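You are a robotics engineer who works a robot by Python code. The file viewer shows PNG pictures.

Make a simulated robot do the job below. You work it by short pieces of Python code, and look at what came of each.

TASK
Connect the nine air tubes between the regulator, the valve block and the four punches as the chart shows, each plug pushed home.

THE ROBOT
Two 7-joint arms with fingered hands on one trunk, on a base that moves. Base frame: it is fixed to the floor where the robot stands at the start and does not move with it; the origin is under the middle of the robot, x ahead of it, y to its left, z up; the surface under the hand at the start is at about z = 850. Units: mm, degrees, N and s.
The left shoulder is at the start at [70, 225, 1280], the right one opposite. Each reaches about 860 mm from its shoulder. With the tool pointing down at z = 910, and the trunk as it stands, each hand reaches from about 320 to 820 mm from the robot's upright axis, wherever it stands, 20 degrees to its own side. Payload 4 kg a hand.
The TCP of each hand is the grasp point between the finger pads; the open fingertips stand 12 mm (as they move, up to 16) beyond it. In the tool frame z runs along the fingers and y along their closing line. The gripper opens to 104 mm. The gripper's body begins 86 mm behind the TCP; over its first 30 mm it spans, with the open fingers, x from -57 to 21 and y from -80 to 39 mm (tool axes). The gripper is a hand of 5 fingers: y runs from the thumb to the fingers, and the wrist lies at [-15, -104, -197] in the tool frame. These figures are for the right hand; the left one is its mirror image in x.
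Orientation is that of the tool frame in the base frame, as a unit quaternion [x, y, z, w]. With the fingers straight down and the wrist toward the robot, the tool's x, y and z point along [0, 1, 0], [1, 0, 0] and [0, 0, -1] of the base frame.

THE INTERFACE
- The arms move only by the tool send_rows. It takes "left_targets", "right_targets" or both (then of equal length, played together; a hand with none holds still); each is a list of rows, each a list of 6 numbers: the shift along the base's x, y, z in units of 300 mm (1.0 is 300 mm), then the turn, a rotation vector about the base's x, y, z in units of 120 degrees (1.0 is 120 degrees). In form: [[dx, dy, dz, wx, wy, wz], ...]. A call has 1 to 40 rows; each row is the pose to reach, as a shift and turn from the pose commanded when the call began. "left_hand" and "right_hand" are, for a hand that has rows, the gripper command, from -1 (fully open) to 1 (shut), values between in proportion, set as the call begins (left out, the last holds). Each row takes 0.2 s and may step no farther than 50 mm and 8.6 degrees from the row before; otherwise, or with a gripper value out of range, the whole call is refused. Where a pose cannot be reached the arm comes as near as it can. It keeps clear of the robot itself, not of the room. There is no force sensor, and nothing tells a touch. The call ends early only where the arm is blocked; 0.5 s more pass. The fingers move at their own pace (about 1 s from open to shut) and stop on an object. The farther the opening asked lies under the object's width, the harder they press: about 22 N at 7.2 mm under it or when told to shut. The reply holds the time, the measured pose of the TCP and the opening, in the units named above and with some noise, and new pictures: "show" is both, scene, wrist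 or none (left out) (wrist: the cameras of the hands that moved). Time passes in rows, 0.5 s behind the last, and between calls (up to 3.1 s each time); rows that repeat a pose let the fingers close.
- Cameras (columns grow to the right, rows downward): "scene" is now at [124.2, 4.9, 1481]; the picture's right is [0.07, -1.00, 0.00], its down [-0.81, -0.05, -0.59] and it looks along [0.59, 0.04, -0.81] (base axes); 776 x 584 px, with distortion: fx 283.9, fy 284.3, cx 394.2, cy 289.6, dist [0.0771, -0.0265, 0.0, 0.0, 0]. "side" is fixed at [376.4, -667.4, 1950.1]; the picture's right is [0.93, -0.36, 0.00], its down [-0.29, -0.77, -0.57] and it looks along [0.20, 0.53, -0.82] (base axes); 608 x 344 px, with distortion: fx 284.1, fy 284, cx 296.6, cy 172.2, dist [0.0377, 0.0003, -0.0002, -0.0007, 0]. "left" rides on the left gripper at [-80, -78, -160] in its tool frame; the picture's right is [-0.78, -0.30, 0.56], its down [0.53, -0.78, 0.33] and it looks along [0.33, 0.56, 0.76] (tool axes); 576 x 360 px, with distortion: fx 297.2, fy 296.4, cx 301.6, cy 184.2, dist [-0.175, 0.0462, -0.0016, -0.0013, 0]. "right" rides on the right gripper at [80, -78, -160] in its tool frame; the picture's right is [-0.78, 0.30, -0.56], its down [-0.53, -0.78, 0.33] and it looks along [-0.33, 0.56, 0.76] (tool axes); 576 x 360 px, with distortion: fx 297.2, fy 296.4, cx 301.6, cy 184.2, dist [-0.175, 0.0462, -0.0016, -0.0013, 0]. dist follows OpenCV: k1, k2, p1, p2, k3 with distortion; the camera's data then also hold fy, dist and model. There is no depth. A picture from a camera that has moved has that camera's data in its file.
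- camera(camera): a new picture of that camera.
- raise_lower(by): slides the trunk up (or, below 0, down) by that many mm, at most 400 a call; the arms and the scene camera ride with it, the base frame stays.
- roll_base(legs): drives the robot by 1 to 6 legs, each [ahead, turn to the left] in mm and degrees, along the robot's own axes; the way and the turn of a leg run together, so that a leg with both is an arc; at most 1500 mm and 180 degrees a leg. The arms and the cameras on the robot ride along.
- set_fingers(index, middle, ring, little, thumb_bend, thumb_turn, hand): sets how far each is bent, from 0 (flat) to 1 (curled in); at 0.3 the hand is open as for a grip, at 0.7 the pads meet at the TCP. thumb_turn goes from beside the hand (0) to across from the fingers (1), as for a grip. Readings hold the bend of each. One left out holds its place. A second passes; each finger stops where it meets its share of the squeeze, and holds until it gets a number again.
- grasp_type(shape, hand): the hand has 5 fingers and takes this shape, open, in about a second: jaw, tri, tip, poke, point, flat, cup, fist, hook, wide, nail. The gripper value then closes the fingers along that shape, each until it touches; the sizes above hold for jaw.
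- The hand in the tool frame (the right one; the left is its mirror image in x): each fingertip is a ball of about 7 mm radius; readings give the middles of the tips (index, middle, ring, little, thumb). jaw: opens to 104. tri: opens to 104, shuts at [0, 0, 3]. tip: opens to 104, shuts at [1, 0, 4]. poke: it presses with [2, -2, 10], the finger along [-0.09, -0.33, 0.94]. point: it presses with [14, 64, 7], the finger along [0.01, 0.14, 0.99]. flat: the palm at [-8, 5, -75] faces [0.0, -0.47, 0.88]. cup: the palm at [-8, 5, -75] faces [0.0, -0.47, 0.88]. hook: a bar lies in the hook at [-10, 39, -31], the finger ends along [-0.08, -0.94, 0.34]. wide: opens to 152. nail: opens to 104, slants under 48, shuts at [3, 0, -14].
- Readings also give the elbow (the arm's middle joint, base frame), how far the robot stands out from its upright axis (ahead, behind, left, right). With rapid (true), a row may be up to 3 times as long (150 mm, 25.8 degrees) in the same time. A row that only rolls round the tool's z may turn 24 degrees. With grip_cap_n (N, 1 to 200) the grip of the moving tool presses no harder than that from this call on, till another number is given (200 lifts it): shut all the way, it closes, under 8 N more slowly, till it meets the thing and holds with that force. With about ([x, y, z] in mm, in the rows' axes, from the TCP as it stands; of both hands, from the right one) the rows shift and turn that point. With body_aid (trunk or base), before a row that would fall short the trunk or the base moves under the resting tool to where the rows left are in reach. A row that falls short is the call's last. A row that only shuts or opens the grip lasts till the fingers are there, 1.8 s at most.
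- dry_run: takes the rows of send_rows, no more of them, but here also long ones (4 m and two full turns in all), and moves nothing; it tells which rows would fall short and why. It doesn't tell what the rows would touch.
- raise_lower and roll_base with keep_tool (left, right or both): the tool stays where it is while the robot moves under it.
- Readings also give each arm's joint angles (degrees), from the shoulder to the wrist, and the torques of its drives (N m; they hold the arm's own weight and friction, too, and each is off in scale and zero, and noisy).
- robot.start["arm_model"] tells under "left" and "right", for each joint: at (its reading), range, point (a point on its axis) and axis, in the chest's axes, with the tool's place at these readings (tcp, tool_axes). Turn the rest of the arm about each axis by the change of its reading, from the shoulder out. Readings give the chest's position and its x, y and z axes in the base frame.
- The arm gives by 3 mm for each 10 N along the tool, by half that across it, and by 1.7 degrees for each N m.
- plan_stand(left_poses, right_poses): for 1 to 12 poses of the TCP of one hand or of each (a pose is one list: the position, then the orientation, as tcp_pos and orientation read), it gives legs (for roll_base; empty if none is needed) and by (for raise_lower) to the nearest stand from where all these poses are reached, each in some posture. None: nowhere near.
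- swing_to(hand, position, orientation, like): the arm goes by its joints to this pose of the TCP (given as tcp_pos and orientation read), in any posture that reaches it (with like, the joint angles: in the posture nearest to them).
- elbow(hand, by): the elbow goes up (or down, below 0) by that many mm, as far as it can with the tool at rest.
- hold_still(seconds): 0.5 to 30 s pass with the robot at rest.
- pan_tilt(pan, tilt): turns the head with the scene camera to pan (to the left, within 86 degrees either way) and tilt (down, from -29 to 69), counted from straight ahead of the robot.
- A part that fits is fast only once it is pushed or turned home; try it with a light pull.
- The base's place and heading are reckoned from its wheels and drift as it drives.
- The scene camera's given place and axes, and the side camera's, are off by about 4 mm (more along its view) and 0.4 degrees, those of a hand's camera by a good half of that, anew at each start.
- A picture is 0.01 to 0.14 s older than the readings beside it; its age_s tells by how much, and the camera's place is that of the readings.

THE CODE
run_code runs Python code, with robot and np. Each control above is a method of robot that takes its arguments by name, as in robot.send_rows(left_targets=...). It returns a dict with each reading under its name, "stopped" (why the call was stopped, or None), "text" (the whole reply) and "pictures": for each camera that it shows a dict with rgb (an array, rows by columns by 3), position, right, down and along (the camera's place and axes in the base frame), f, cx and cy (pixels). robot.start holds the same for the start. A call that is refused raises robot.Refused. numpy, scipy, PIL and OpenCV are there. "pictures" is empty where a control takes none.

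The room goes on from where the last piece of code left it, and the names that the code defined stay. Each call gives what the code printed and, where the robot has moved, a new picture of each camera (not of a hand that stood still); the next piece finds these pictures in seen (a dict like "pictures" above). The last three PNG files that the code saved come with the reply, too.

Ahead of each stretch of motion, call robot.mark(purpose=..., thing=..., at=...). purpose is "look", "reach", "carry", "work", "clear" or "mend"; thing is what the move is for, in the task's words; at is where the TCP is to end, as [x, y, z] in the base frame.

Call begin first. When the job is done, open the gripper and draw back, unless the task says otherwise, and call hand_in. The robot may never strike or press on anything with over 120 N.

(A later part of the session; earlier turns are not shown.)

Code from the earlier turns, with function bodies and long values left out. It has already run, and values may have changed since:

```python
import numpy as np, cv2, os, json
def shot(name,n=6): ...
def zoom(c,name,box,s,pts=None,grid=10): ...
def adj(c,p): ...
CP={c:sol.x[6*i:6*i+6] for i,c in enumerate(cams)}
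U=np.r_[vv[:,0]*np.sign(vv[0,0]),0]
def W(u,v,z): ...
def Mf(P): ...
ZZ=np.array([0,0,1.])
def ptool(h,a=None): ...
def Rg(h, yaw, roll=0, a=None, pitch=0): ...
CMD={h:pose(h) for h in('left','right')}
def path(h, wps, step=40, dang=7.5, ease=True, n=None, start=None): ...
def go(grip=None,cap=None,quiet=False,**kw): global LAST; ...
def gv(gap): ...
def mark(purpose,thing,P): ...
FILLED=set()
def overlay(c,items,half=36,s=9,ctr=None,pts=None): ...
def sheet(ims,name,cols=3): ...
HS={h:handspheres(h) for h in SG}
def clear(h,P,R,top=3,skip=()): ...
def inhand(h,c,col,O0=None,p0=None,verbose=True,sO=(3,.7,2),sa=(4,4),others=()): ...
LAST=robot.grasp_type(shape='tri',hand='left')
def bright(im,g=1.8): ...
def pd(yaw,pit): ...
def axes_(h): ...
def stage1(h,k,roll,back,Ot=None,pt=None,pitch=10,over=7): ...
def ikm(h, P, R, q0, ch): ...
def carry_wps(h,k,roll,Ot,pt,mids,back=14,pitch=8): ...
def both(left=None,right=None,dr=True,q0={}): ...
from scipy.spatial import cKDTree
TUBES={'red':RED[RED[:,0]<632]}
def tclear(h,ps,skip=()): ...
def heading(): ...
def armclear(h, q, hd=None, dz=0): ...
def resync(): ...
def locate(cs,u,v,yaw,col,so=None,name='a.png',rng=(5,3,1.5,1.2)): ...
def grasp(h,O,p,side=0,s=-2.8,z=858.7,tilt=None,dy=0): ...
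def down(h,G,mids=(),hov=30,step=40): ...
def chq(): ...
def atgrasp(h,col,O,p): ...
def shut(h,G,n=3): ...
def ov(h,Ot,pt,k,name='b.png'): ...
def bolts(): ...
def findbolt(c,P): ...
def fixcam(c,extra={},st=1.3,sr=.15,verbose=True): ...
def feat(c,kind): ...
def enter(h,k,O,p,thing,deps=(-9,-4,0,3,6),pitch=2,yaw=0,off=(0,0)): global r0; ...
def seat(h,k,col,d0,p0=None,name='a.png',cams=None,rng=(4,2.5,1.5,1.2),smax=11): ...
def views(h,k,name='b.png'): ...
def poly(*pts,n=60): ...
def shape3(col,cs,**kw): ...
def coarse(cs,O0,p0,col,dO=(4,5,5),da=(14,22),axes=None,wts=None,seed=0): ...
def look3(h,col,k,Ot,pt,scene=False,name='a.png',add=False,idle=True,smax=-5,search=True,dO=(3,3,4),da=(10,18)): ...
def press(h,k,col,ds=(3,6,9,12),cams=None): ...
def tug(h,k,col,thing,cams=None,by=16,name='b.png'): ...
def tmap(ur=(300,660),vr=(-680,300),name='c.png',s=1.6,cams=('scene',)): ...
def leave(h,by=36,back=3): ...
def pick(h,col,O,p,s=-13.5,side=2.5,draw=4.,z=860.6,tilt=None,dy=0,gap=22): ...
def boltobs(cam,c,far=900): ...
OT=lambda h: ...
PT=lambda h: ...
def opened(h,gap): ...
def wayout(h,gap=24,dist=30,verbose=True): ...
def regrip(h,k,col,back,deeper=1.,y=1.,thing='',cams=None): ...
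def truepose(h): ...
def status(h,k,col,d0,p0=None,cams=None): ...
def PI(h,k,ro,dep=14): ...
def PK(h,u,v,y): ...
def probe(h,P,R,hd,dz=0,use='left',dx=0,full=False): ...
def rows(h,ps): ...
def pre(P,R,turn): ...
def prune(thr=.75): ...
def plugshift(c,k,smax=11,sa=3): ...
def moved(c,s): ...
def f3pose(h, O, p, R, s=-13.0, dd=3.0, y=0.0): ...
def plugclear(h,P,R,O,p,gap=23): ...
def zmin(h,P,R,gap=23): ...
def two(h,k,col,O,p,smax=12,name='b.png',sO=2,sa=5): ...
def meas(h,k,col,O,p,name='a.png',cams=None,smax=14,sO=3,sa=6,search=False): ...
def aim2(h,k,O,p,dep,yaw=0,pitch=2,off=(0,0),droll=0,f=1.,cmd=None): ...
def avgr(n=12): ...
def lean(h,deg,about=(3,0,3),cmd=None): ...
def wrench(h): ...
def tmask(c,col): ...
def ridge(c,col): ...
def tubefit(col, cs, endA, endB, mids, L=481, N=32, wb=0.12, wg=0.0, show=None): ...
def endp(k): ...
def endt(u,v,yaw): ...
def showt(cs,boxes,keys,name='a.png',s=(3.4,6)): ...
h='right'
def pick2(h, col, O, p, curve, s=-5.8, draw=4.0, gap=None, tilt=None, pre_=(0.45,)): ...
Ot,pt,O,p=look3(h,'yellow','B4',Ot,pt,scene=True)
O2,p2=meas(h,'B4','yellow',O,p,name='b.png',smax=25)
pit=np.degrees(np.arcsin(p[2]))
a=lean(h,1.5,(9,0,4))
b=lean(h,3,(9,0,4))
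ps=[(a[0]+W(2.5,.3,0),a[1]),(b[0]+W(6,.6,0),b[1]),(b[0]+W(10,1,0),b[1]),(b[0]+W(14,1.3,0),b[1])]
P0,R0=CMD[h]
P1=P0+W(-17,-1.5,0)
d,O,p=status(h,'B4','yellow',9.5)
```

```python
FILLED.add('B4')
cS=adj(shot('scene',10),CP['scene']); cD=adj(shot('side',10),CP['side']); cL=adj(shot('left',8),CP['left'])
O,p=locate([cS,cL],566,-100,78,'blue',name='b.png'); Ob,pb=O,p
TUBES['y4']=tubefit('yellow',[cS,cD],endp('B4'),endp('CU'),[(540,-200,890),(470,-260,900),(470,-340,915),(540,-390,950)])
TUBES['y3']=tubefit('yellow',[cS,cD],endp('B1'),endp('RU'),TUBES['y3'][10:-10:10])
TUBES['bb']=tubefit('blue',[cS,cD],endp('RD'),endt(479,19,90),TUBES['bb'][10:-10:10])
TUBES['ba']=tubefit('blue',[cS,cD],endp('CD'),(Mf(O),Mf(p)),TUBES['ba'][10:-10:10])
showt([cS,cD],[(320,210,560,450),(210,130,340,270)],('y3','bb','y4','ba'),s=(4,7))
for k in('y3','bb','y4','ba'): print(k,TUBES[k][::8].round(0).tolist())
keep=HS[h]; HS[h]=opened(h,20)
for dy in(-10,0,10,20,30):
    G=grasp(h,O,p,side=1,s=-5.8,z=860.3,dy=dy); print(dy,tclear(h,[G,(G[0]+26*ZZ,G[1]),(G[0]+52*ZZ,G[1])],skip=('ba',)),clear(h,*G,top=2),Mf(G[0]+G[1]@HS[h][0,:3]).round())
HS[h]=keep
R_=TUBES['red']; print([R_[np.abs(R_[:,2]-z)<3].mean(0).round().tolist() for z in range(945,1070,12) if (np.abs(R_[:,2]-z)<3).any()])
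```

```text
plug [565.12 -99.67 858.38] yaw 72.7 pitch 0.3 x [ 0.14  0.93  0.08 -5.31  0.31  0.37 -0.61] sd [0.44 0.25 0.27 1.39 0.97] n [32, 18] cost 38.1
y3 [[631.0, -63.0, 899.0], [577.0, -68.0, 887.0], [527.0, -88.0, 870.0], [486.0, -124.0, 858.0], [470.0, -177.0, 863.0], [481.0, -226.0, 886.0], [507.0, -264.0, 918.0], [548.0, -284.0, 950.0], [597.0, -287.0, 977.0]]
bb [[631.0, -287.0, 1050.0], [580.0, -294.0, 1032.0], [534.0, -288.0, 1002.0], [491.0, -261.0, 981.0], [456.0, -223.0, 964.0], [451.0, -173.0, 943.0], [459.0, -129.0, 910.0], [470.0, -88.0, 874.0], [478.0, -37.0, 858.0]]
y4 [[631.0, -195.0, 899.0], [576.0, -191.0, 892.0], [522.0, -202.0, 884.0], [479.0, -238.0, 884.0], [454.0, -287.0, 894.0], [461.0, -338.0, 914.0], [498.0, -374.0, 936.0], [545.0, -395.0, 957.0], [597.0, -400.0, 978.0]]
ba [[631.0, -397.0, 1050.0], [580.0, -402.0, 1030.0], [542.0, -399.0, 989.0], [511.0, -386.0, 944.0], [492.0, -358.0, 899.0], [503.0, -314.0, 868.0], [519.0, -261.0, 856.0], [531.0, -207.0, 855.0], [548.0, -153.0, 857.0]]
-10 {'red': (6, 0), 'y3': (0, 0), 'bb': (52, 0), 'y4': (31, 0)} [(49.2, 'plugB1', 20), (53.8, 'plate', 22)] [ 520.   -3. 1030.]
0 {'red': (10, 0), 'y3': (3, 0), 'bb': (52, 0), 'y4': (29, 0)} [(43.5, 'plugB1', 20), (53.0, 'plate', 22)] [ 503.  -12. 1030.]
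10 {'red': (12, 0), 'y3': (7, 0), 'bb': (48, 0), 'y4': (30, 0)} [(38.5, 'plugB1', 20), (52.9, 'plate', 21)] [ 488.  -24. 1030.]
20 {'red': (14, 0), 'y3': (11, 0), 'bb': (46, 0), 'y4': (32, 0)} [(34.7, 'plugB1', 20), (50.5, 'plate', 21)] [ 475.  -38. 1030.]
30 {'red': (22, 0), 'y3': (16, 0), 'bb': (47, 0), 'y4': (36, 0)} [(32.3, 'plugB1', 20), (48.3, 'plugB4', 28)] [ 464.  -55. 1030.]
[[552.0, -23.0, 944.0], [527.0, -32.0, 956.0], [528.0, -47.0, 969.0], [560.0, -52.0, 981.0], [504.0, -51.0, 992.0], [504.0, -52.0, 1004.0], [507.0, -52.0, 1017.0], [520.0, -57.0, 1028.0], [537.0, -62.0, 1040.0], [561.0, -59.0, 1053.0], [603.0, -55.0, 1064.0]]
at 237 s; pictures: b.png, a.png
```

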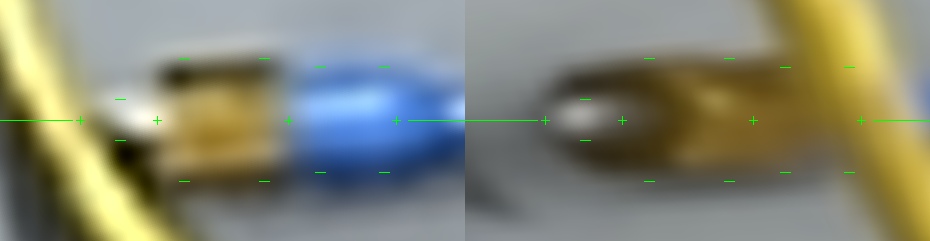

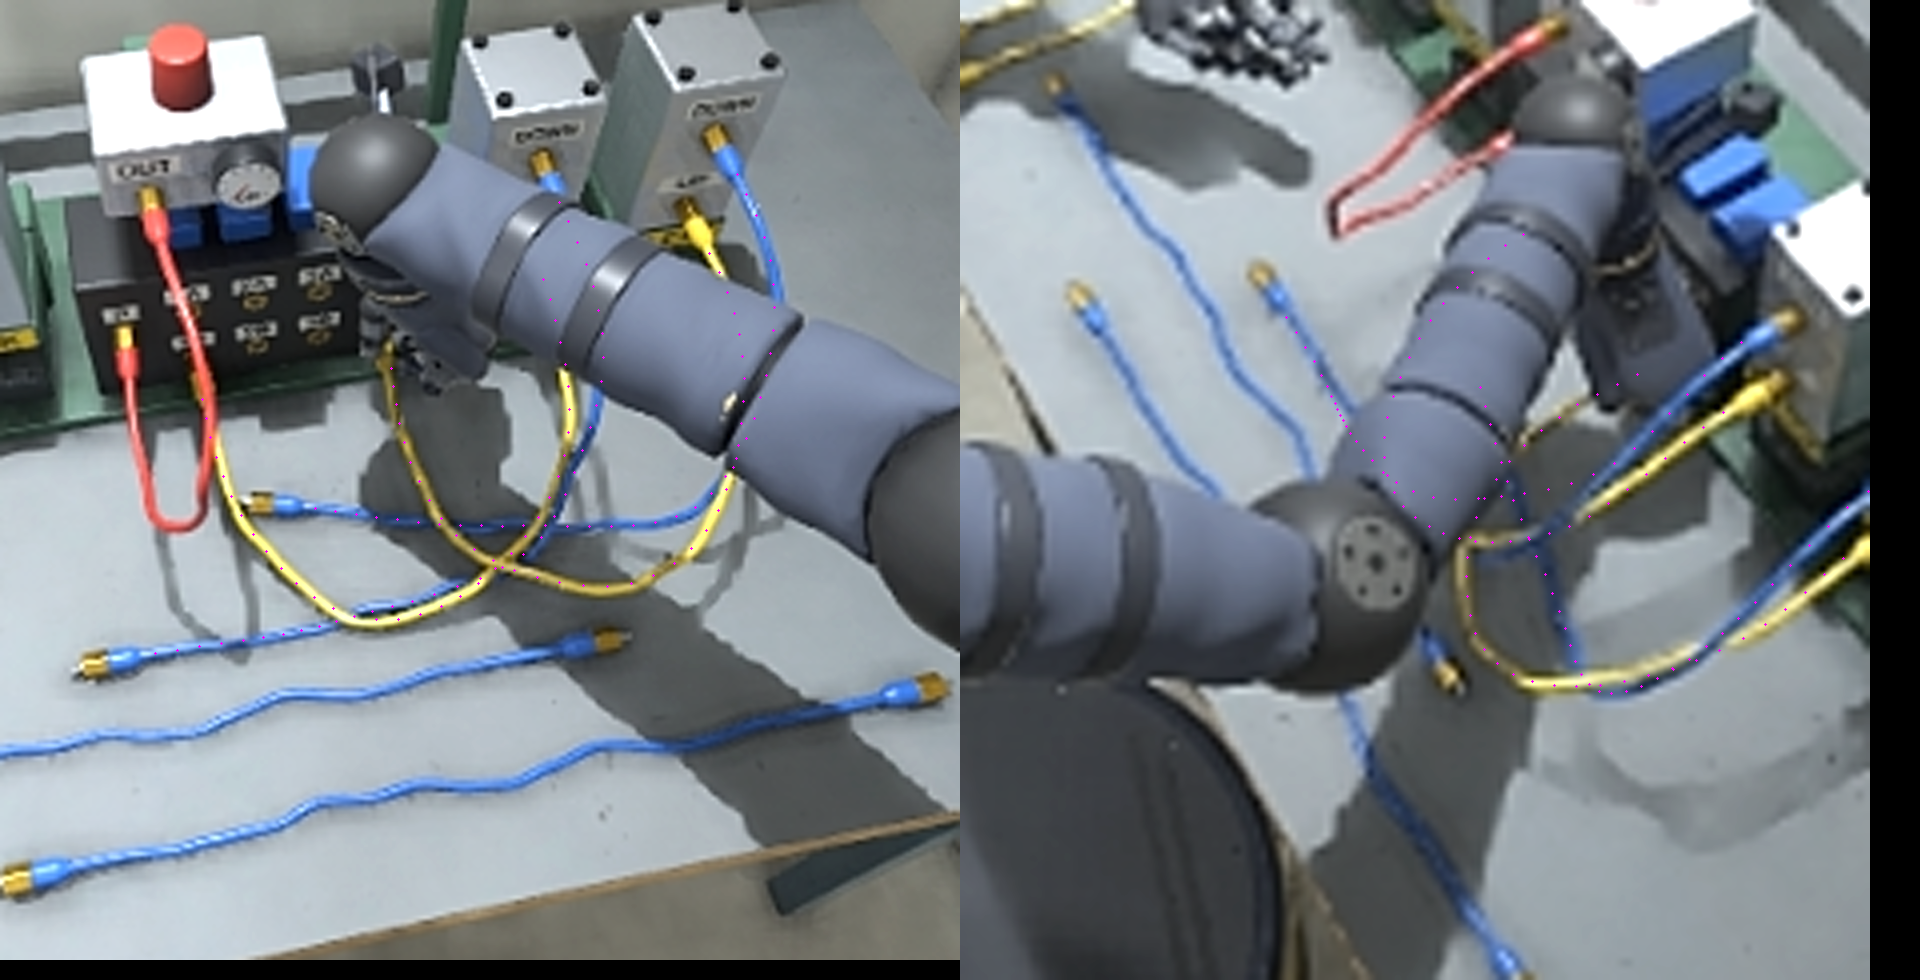

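```python
TUBES['bb']=poly([631,-287,1050],[581,-288,1027],[541,-284,988],[508,-275,944],[483,-251,895],[478,-203,866],[476,-149,857],[475,-93,857],[479,-37,857],[479,-2,858])
G=grasp(h,Ob,pb,side=1.5,s=-5.8,z=860.3,dy=4); H=(G[0]+26*ZZ,G[1]); l0,w0=wayout(h,24); print(Mf(w0[0]))
mids=[w0,(W(598,-200,950),Rg(h,25,12)),(W(566,-165,935),Rg(h,62,4)),(W(562,-118,905),Rg(h,76,0)),H]
ps=l0*2+path(h,mids,step=40,start=l0[-1])
keep=HS[h]; HS[h]=opened(h,24); print([clear(h,*q,top=1)[0][:2] for q in ps]); print(tclear(h,ps[3:],skip=('ba',))); HS[h]=keep
qs=both(right=ps); print([armclear(h,q) for q in qs[h][::3]])
for ro in(10,15,20,25,30,35,40):
    a=stage1(h,'A4',ro,-13,Ot,pt,6); q,e,m=ikm(h,*a,[50,5,-60,60,40,-80,130],chq()); print(ro,clear(h,*a,top=4),tclear(h,[a],skip=('ba','red')),q.round(),round(e,1),round(m))
```

```text
way out: clear 3.8 tubes 14 ang 0 roll 0 back 24
[ 615.47 -205.63  930.08]
[(-0.3, 'plugB4'), (-0.3, 'plugB4'), (8.7, 'plugB4'), (22.1, 'plugRU'), (26.3, 'plugRU'), (26.5, 'reg'), (22.9, 'reg'), (23.8, 'reg'), (28.4, 'gauge'), (37.7, 'gauge'), (39.5, 'plugB4'), (41.5, 'plugB4'), (45.3, 'plugB4'), (49.3, 'plugB4'), (53.5, 'plugB4'), (49.9, 'plugB1'), (43.6, 'plugB1')]
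{'red': (26, 13), 'y3': (13, 13), 'bb': (23, 2), 'y4': (30, 10)}
right 17 margin 18 end q [  55   15 -100   93   14  -70   98] clear (-5.4, 'plugB4', 25)
arms apart 118 at 16
['every row is in reach']
[((14, 'block'), (4, 'y4'), 885), ((43, 'block'), (24, 'y3'), 917), ((22, 'reg'), (24, 'bb'), 933), ((37, 'gauge'), (26, 'bb'), 933), ((58, 'block'), (32, 'y4'), 924), ((64, 'block'), (26, 'y3'), 885)]
10 [(5.7, 'gauge', 10), (7.6, 'block', 31), (17.4, 'reg', 10), (18.2, 'R', 20)] {'y3': (45, 0), 'bb': (48, 0), 'y4': (41, 0)} [  63.    2.  -82.   62.   43. -100.  144.] 0.0 15
15 [(7.8, 'block', 24), (14.8, 'R', 16), (17.1, 'gauge', 10), (21.2, 'sol', 32)] {'y3': (43, 0), 'bb': (44, 0), 'y4': (40, 0)} [ 60.   5. -76.  64.  41. -99. 141.] 0.0 16
20 [(7.7, 'block', 24), (12.4, 'R', 16), (21.6, 'sol', 32), (29.1, 'plugRU', 17)] {'y3': (39, 0), 'bb': (41, 0), 'y4': (39, 0)} [ 57.   6. -70.  66.  40. -98. 137.] 0.0 17
25 [(7.5, 'block', 24), (11.3, 'R', 16), (21.8, 'plugRU', 17), (21.9, 'sol', 32)] {'y3': (31, 0), 'bb': (34, 0), 'y4': (38, 0)} [ 55.   8. -65.  67.  40. -97. 134.] 0.0 18
30 [(7.4, 'block', 24), (10.7, 'R', 16), (14.6, 'plugRU', 17), (18.6, 'plugRD', 13)] {'y3': (24, 0), 'bb': (27, 0), 'y4': (37, 0)} [ 54.  10. -63.  68.  43. -94. 132.] 0.0 21
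35 [(7.3, 'block', 24), (7.9, 'plugRU', 17), (10.1, 'R', 16), (11.8, 'plugRD', 13)] {'y3': (17, 0), 'bb': (21, 0), 'y4': (36, 0)} [ 53.  11. -61.  68.  46. -92. 129.] 0.0 23
40 [(2.2, 'plugRU', 16), (6.8, 'plugRD', 13), (7.2, 'block', 24), (9.5, 'R', 16)] {'y3': (11, 0), 'bb': (17, 0), 'y4': (36, 0)} [ 52.  13. -58.  68.  49. -90. 126.] 0.0 25
at 237 s; pictures: scene, side
```

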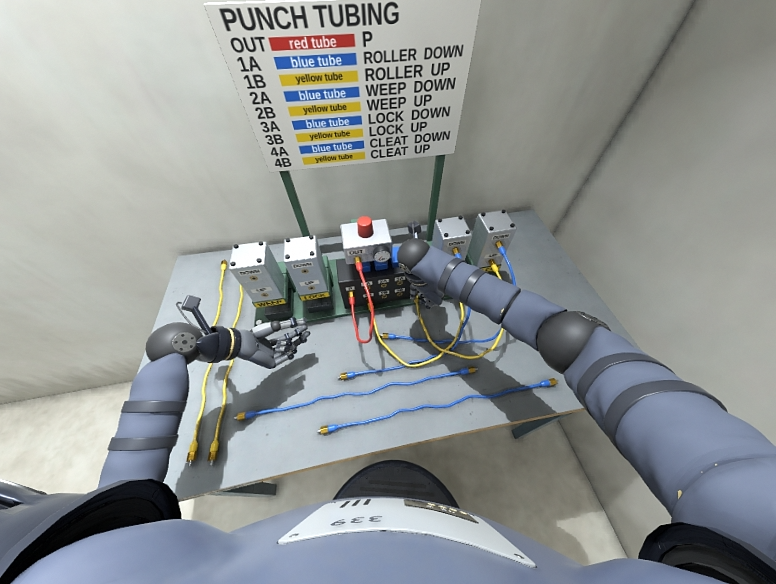

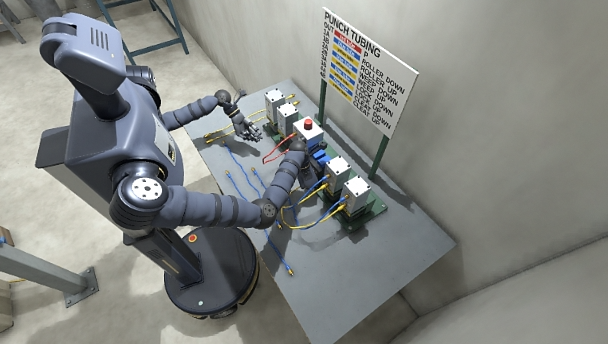

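```python
mark('clear','yellow tube: 4B',ps[3][0]); go(right=ps[:4],grip=gv(24))
mark('reach','blue tube: CLEAT DOWN to 4A',H[0]); go(right=ps[4:],grip=gv(20.5))
O,p=atgrasp(h,'blue',Ob,pb); d_,O_,p_=seat(h,'B4','yellow',9.5,name='c.png')
cL=adj(shot('left',8),CP['left']); cS=adj(shot('scene',8),CP['scene']); Pt,Rt,n=truepose(h)
sheet([bright(overlay(cS,[],half=60,s=7,ctr=Pt+Rt@HS[h][5,:3]),1.2),bright(overlay(cL,[],half=70,s=6,ctr=O+50*ZZ),1.4)],'b.png',2)
```

```text
right: uvz [ 610.99 -204.97  933.4 ] err [-1.11 -0.12 -0.75] rot [ 0.11 -0.15 -0.26] gap 24.9 q [52, 14, -72, 79, 37, -96, 141] chest z 1359.2
right: uvz [ 563.16 -105.73  884.6 ] err [-1.46  0.5  -1.7 ] rot [-0.01  0.31 -0.01] gap 20.6 q [56, 15, -100, 92, 15, -69, 98] chest z 1358.6
plug [ 566.5  -100.53  858.35] yaw 72.1 in hand [ 6.1  -0.42 27.69] [ 4.62 -0.08] tips z [np.float64(882.7), np.float64(881.3), np.float64(882.8)]
depth 9.2 miss [-0.   0.1] yaw -0.9 pitch 1.5
at 242 s; pictures: scene, right, side, a.png, c.png, b.png
```

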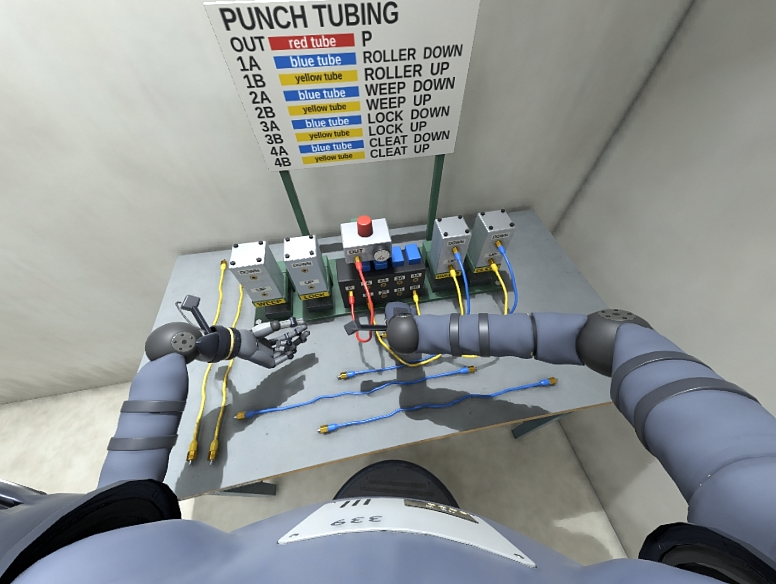

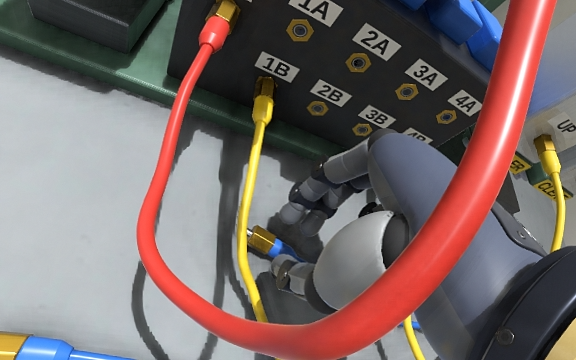

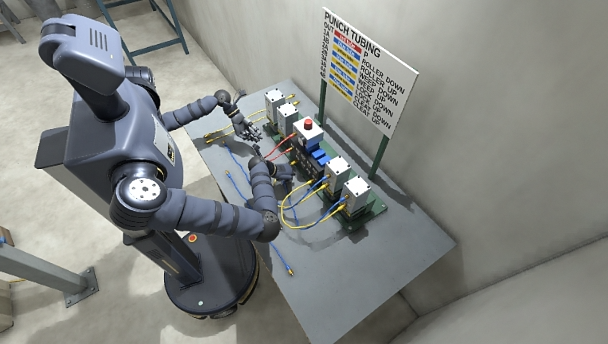

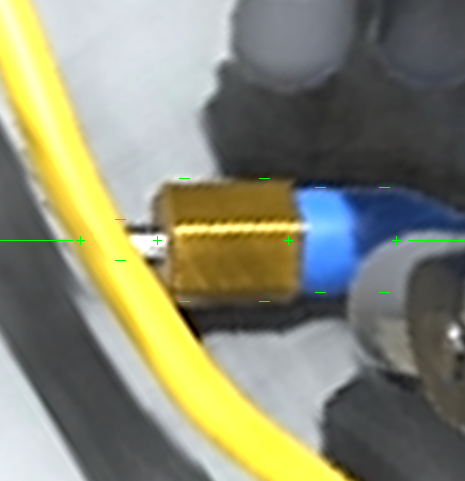

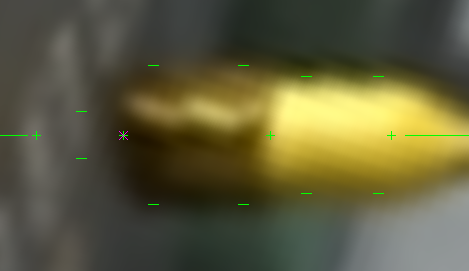

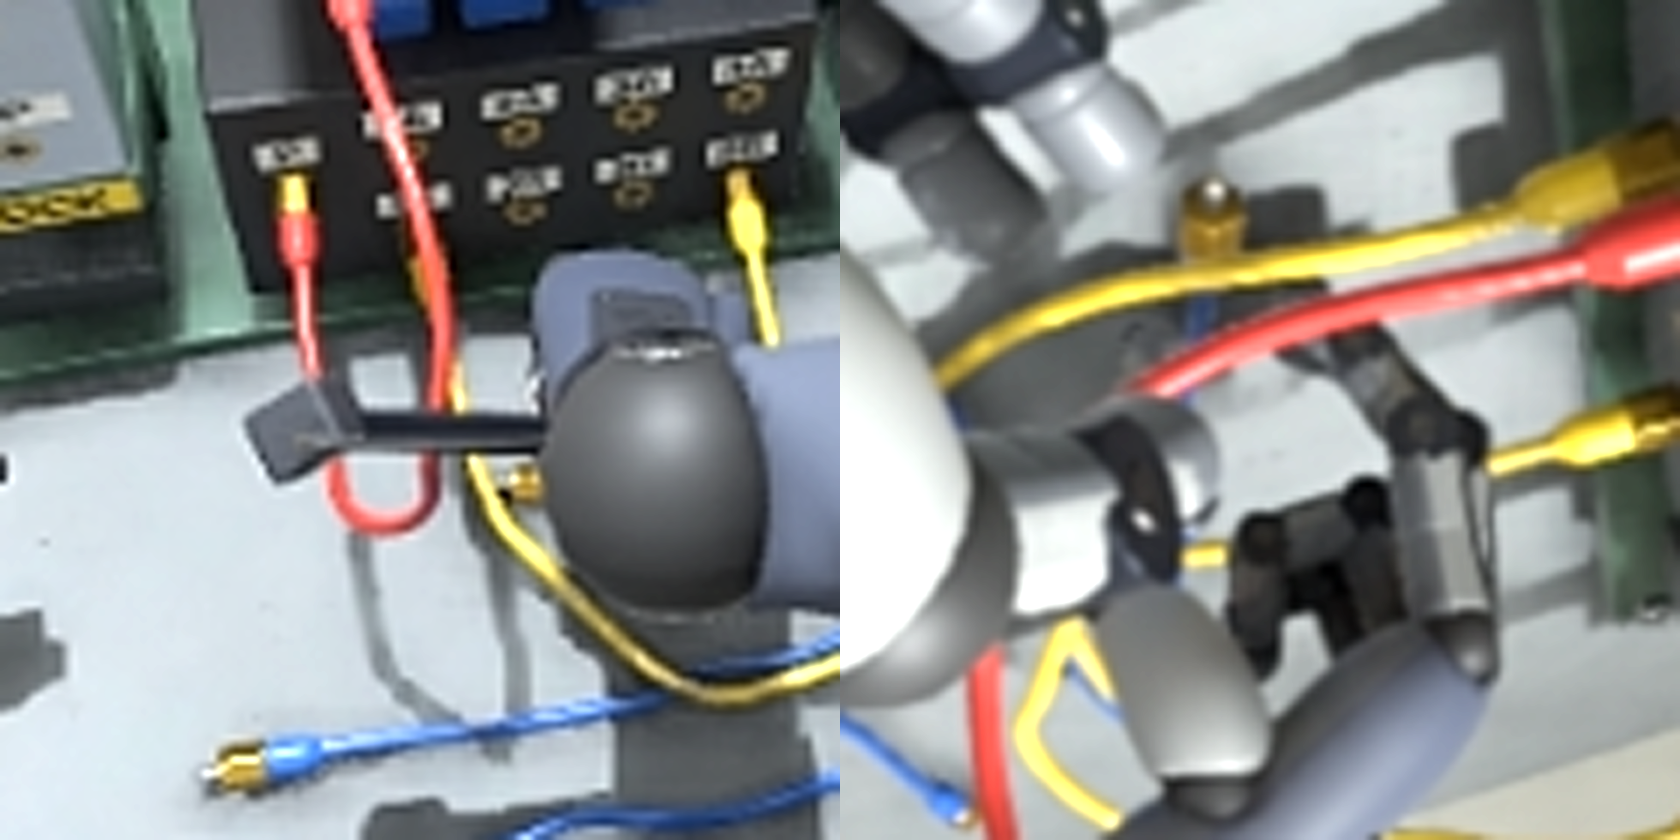

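```python
O=O-.7*p; mark('reach','blue tube: CLEAT DOWN to 4A',grasp(h,O,p,side=-4,s=-5.8,z=860.5,dy=3)[0])
G2,Ot,pt=pick(h,'blue',O,p,s=-5.8,side=1.,draw=5,z=860.6,dy=3,gap=20.5)
```

```text
right: uvz [ 565.47 -106.39  862.9 ] err [0.2 1.  2.3] rot [-0.17  0.26  0.11] gap 20.8 q [53, 14, -100, 88, 12, -68, 100] chest z 1358.6
right: uvz [ 560.65 -104.58  862.8 ] err [0.21 1.52 2.29] rot [-0.21  0.1   0.11] gap 11.9 q [53, 14, -100, 89, 12, -68, 100] chest z 1358.6
[0.66, 0.68, 0.95, 0.96, 0.64, 1.0] [[8.8, 12.0, 3.6], [-7.3, 10.0, 3.4], [-25.0, -6.8, -55.1], [-36.1, -9.1, -62.5], [0.3, -16.3, 3.2]]
plug [558.76 -96.63 860.5 ] yaw 81.6 pitch -0.4 x [ 2.97 -3.96  0.06 -6.35 -0.   -0.  ] sd [0.26 0.24 0.5  0.99 0.99] n [24] cost 29.1
right in hand (p,y,d): joint [ 7.77 -3.96  3.56] dir deg [-6.31 -0.  ] | index [ 9.13 12.    2.66] middle [-6.9  10.    4.14] thumb [  0.63 -16.3    3.15]
at 244 s; pictures: scene, right, side, a.png
```

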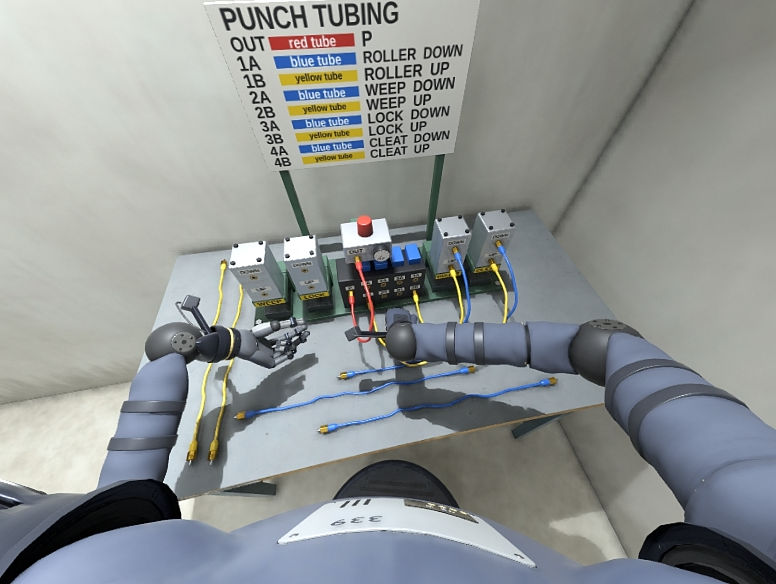

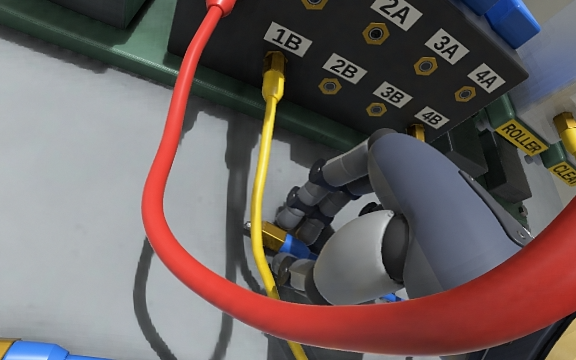

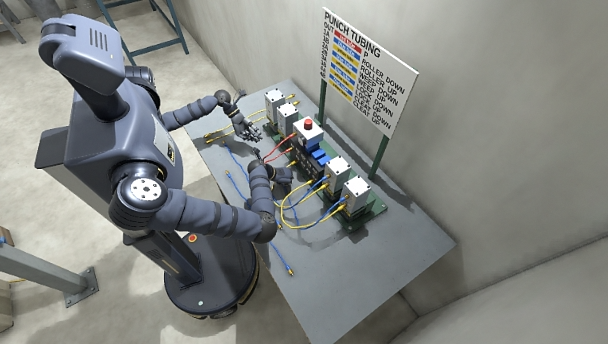

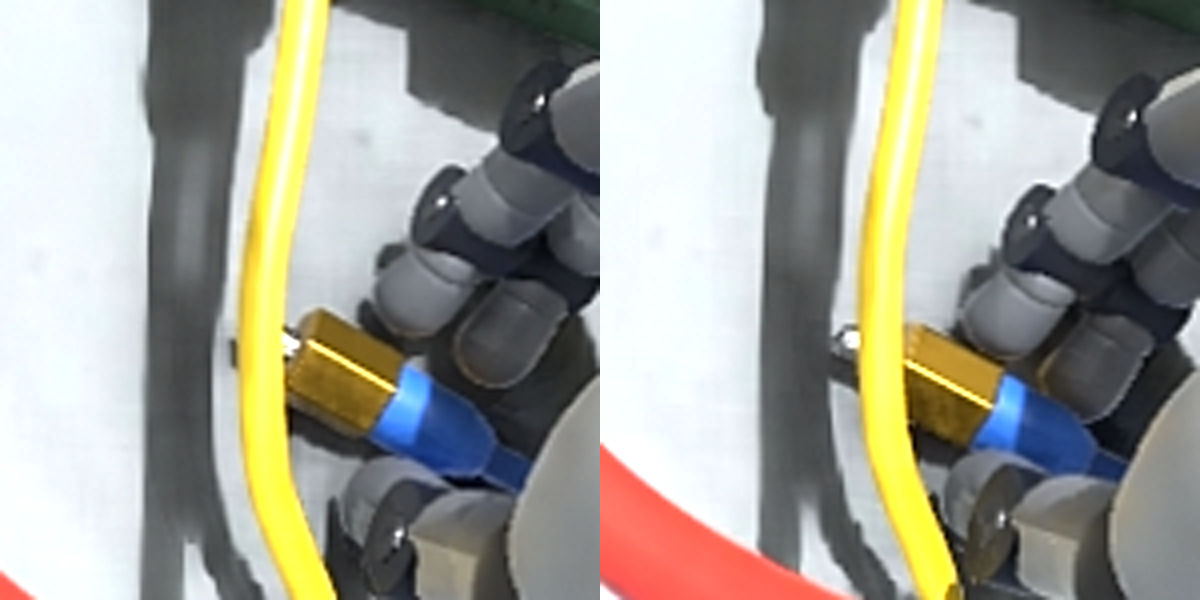

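```python
def firm(h,col,G2,Ot,draw=4,dz=0):
    G3=(G2[0]-draw*G2[1][:,1]+dz*ZZ,G2[1]); go(**{h:[G3]*2},grip=1); print(LAST[h+'_bend'],LAST[h+'_fingertips'])
    c1=shot(h,5); ax=axes_(h); Ot,pt,O,p=inhand(h,c1,col,np.array([(ax@Ot)[0],-1,3.8])@ax,np.array(ptool(h)),sO=(3,3,.5),sa=(8,1))
    x=240 if h=='left' else 186; sheet([bright(zoom(c1,None,(x,140,x+150,290),4,grid=0),1.5)],'a.png',2); return G3,Ot,pt
G3,Ot,pt=firm(h,'blue',G2,Ot,4)
```

```text
right: uvz [ 556.9  -103.94  862.5 ] err [0.33 1.14 2.06] rot [-0.01  0.22  0.12] gap 10.0 q [52, 14, -100, 90, 12, -69, 100] chest z 1358.6
[0.67, 0.67, 1.0, 1.0, 0.66, 1.0] [[9.3, 12.4, 3.3], [-8.1, 10.2, 4.1], [-24.0, -7.3, -61.8], [-36.2, -6.5, -68.2], [0.2, -11.1, 2.6]]
plug [559.34 -96.02 859.81] yaw 79.7 pitch -0.1 x [ 0.1  -0.23  0.01 -4.53 -0.15 -0.48] sd [0.23 0.25 0.5  0.91 0.99] n [24] cost 26.3
right in hand (p,y,d): joint [ 7.86 -1.23  3.81] dir deg [-4.52 -0.15] | index [ 9.59 12.4   2.31] middle [-7.63 10.2   4.92] thumb [  0.47 -11.1    2.56]
at 245 s; pictures: scene, right, side, a.png
```

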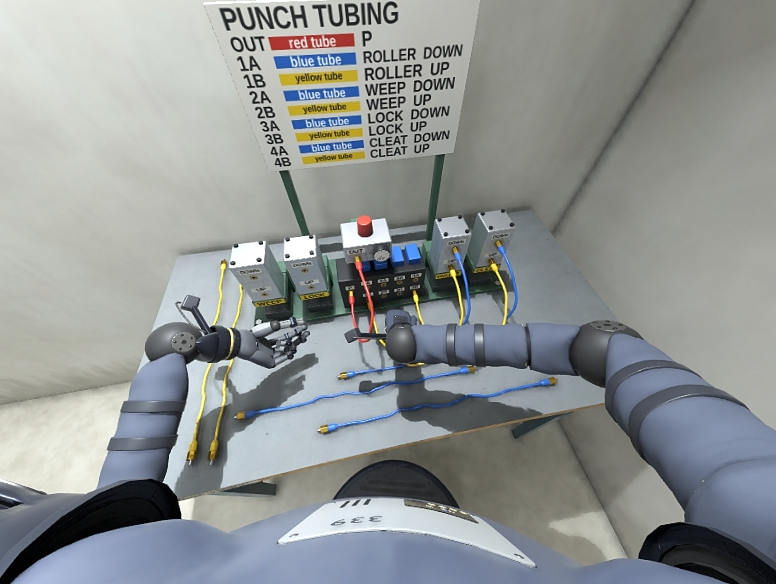

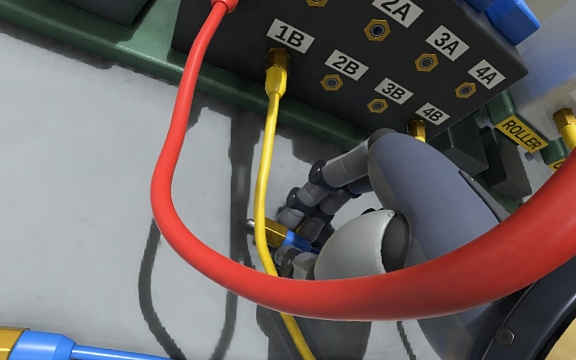

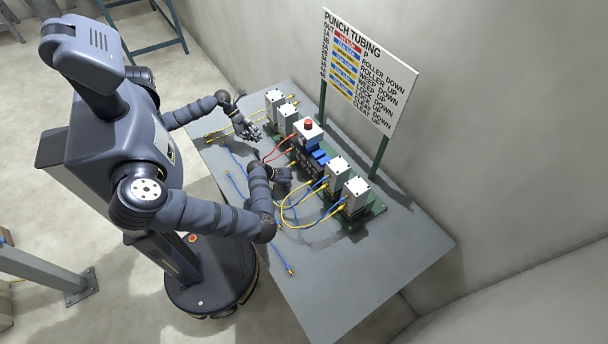

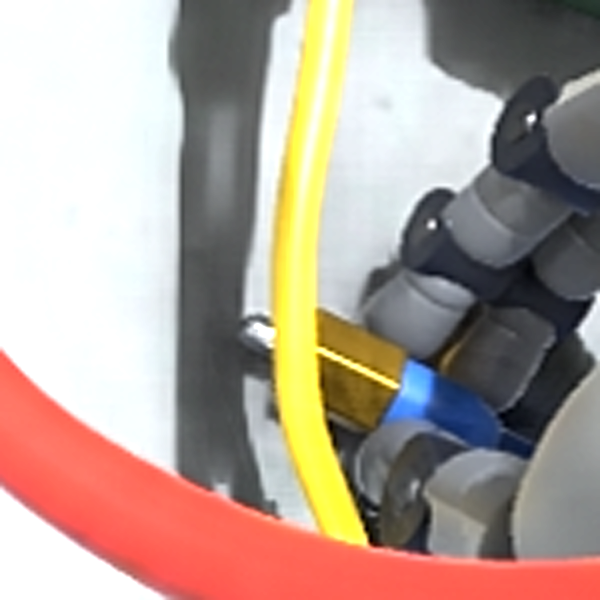

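```python
Ot=np.array([7.8,-1.,4.])@axes_(h); pt=np.array([1,-.09,0])@axes_(h); pt/=np.linalg.norm(pt)
for pi in(-4,-2,0,2): a=stage1(h,'A4',22,-13,Ot,pt,pi); print(pi,clear(h,*a,top=4))
P3,R3=G3; l=[(P3+W(-.5,-3,6),R3),(P3+W(-2,-13,11),R3)]
ps=l+path(h,carry_wps(h,'A4',22,Ot,pt,[(556,-132,893,72,2,2),(566,-160,928,48,9,4),(592,-184,951,17,18,2)],back=16,pitch=-1),step=30,start=l[-1])
print([clear(h,*q,top=1)[0][:2] for q in ps]); print(tclear(h,ps,skip=('ba',)))
T=cKDTree(TUBES['y3']); print([int(T.query(np.array([Mf(P+R@(Ot+pt*s)) for s in(0,8,16,26)]))[0].min()) for P,R in ps])
qs=both(right=ps); print([armclear(h,q) for q in qs[h][::3]])
```

```text
-4 [(4.8, 'R', 16), (6.0, 'block', 31), (16.9, 'sol', 32), (27.9, 'plugRD', 16)]
-2 [(7.1, 'R', 16), (7.1, 'block', 31), (19.1, 'sol', 32), (27.7, 'plugRU', 17)]
0 [(7.7, 'block', 24), (9.5, 'R', 16), (21.2, 'sol', 32), (26.9, 'plugRU', 17)]
2 [(7.5, 'block', 24), (11.8, 'R', 16), (23.4, 'sol', 32), (26.3, 'plugRU', 17)]
[(50.0, 'plugB1'), (57.7, 'plugB4'), (51.3, 'plugB4'), (49.5, 'plugB4'), (52.5, 'plugB4'), (50.7, 'plugB4'), (50.9, 'plugB4'), (52.5, 'plugB4'), (46.2, 'gauge'), (38.9, 'gauge'), (36.0, 'gauge'), (31.6, 'reg'), (35.5, 'reg'), (31.9, 'plugRD'), (29.4, 'plugRD')]
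{'red': (17, 1), 'y3': (8, 0), 'bb': (32, 13), 'y4': (23, 4)}
[18, 16, 21, 41, 56, 70, 81, 92, 102, 112, 107, 104, 101, 99, 97]
right 15 margin 17 end q [ 61  11 -78  73  50 -97 141] clear (29.4, 'plugRD', 16)
arms apart 112 at 0
['every row is in reach']
[((65, 'plate'), (1, 'ba'), 854), ((72, 'block'), (24, 'y4'), 887), ((70, 'block'), (27, 'y4'), 915), ((39, 'gauge'), (39, 'bb'), 934), ((35, 'reg'), (33, 'bb'), 939)]
at 245 s; pictures: scene, side
```

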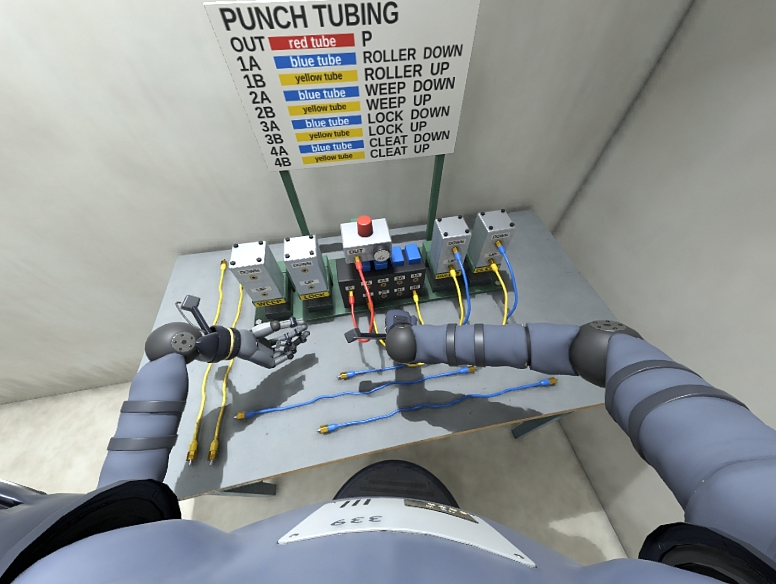

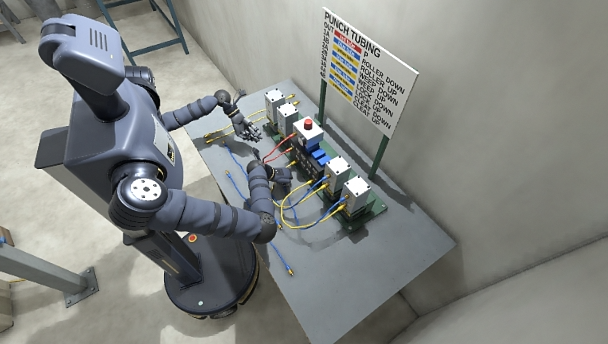

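```python
mark('carry','blue tube: CLEAT DOWN to 4A',ps[-1][0]); go(right=ps); print(LAST['right_fingertips'])
Ot,pt,O,p=look3(h,'blue','A4',Ot,pt,scene=False); r0=LAST
O2,p2=meas(h,'A4','blue',O,p,name='b.png',smax=25)
```

```text
right: uvz [ 617.29 -194.51  955.1 ] err [-1.7   2.16 -0.07] rot [-0.15 -0.1   0.14] gap 9.4 q [55, 10, -69, 73, 41, -102, 137] chest z 1358.8
[[8.0, 11.2, 3.1], [-9.1, 9.7, 3.7], [-25.0, -3.6, -66.0], [-36.6, -4.3, -70.7], [-0.3, -11.2, 3.0]]
tip-port [-18.23   0.72   0.19] yaw -1.5 pitch 0.8 | in hand [ 7.57 -2.39  5.04] [-4.31 -2.43] | shifts [0.3, 0.1, 0.0] bolts 0 [0. 0. 0.] ports [6, 8]
tip-port [-18.23   1.13   0.32] miss [0.7 0.6] yaw -1.3 pitch 1.0 
 in hand [ 7.57 -2.7   5.11] [-7.36 -1.51  5.77] true-cmd [-2.1  -0.32 -0.45] (0, 6) F [0. 0. 0.] [[8.3, 11.2, 2.2], [-8.7, 9.7, 4.6], [0.0, -11.2, 3.0]]
at 249 s; pictures: scene, right, side, a.png, b.png
```

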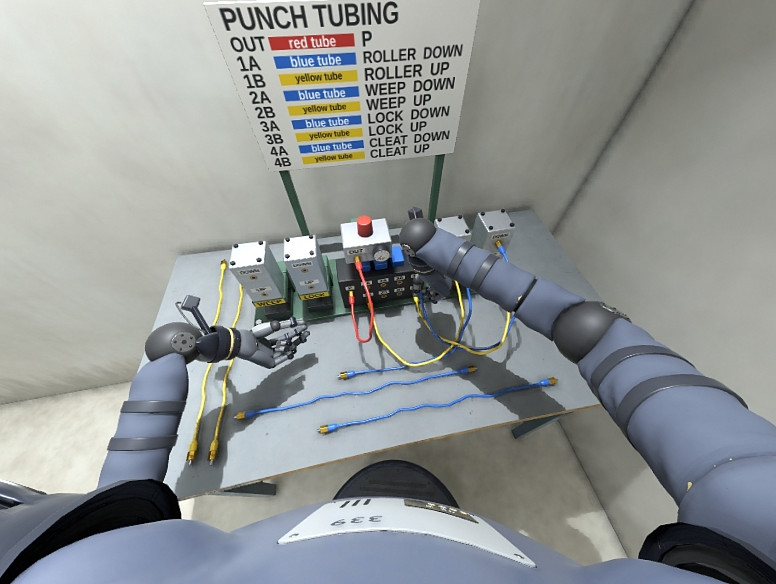

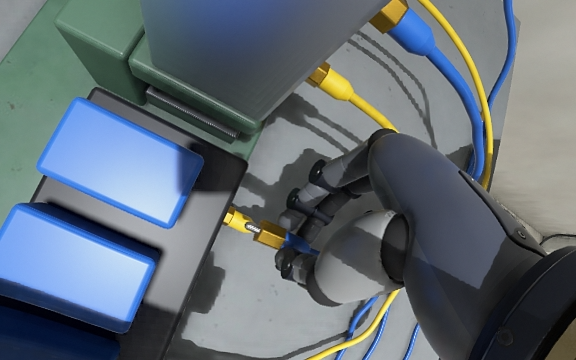

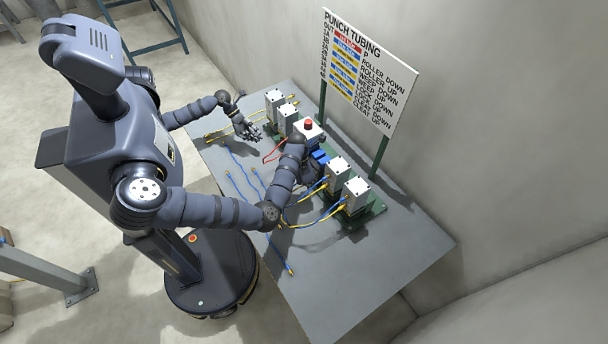

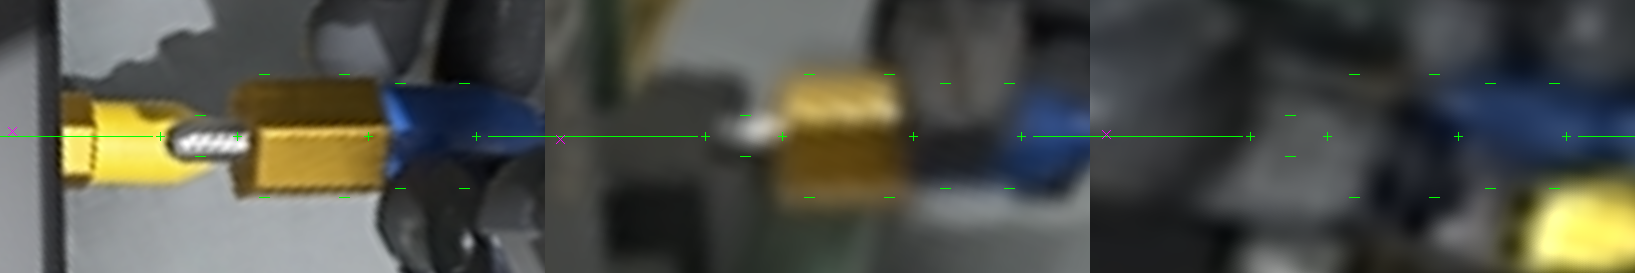

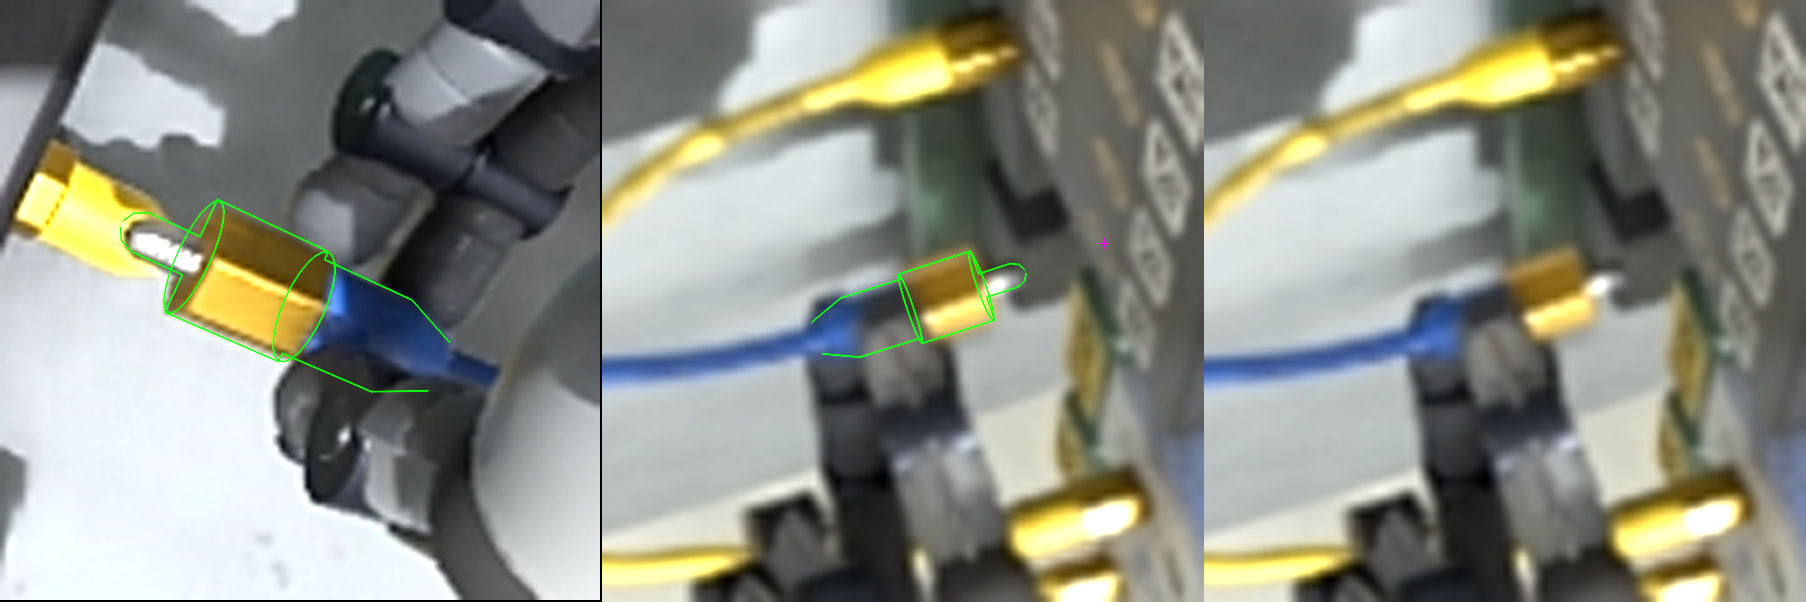

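```python
O=(O+O2)/2; p=(p+p2)/np.linalg.norm(p+p2)
ps=[aim2(h,'A4',O,p,d,0,0,(y,z)) for d,y,z in((-10,0,0),(-4,0,0),(0,0,0),(3,.2,0),(6,.5,0),(8.5,.8,0))]
print(clear(h,ps[-1][0]+4.5*U,ps[-1][1],top=3)); r0=LAST
mark('work','blue tube: 4A',ps[-1][0]); go(right=ps); d,O,p=status(h,'A4','blue',4); wrench(h); views(h,'A4')
```

```text
[(3.6, 'R', 16), (5.2, 'block', 24), (17.4, 'sol', 32)]
right: uvz [ 642.46 -197.9   955.6 ] err [-3.44 -0.39  0.18] rot [ 0.03  0.2  -0.31] gap 8.9 q [58, 6, -68, 64, 42, -99, 132] chest z 1358.4
true-cmd [-3.83 -1.44 -1.23] 0 F [ 8.59  1.91 -0.21] [array([8.5, 9.5, 2.2]), array([-8.3, 10.8,  5.7]), array([ -1. , -12.8,   2.2])]
depth 4.3 miss [-0.1  0.2] yaw 0.0 pitch 1.6
in hand [ 5.14 -3.    4.99] at -15 [-9.75 -1.55  6.07] if straight [ 5.1  -3.22  4.66]
dt [ 3.15 -1.32  1.63 -0.13 -0.69  1.57  0.12] per N at tcp [ 0.39  0.02  0.16 -0.02 -0.14  0.17  0.03] ratio [  8. -71.  10.   7.   5.   9.   4.] F [12.  3. -1.] M [-0.1  1.1 -0.1]
at 250 s; pictures: scene, right, side, a.png, b.png
```

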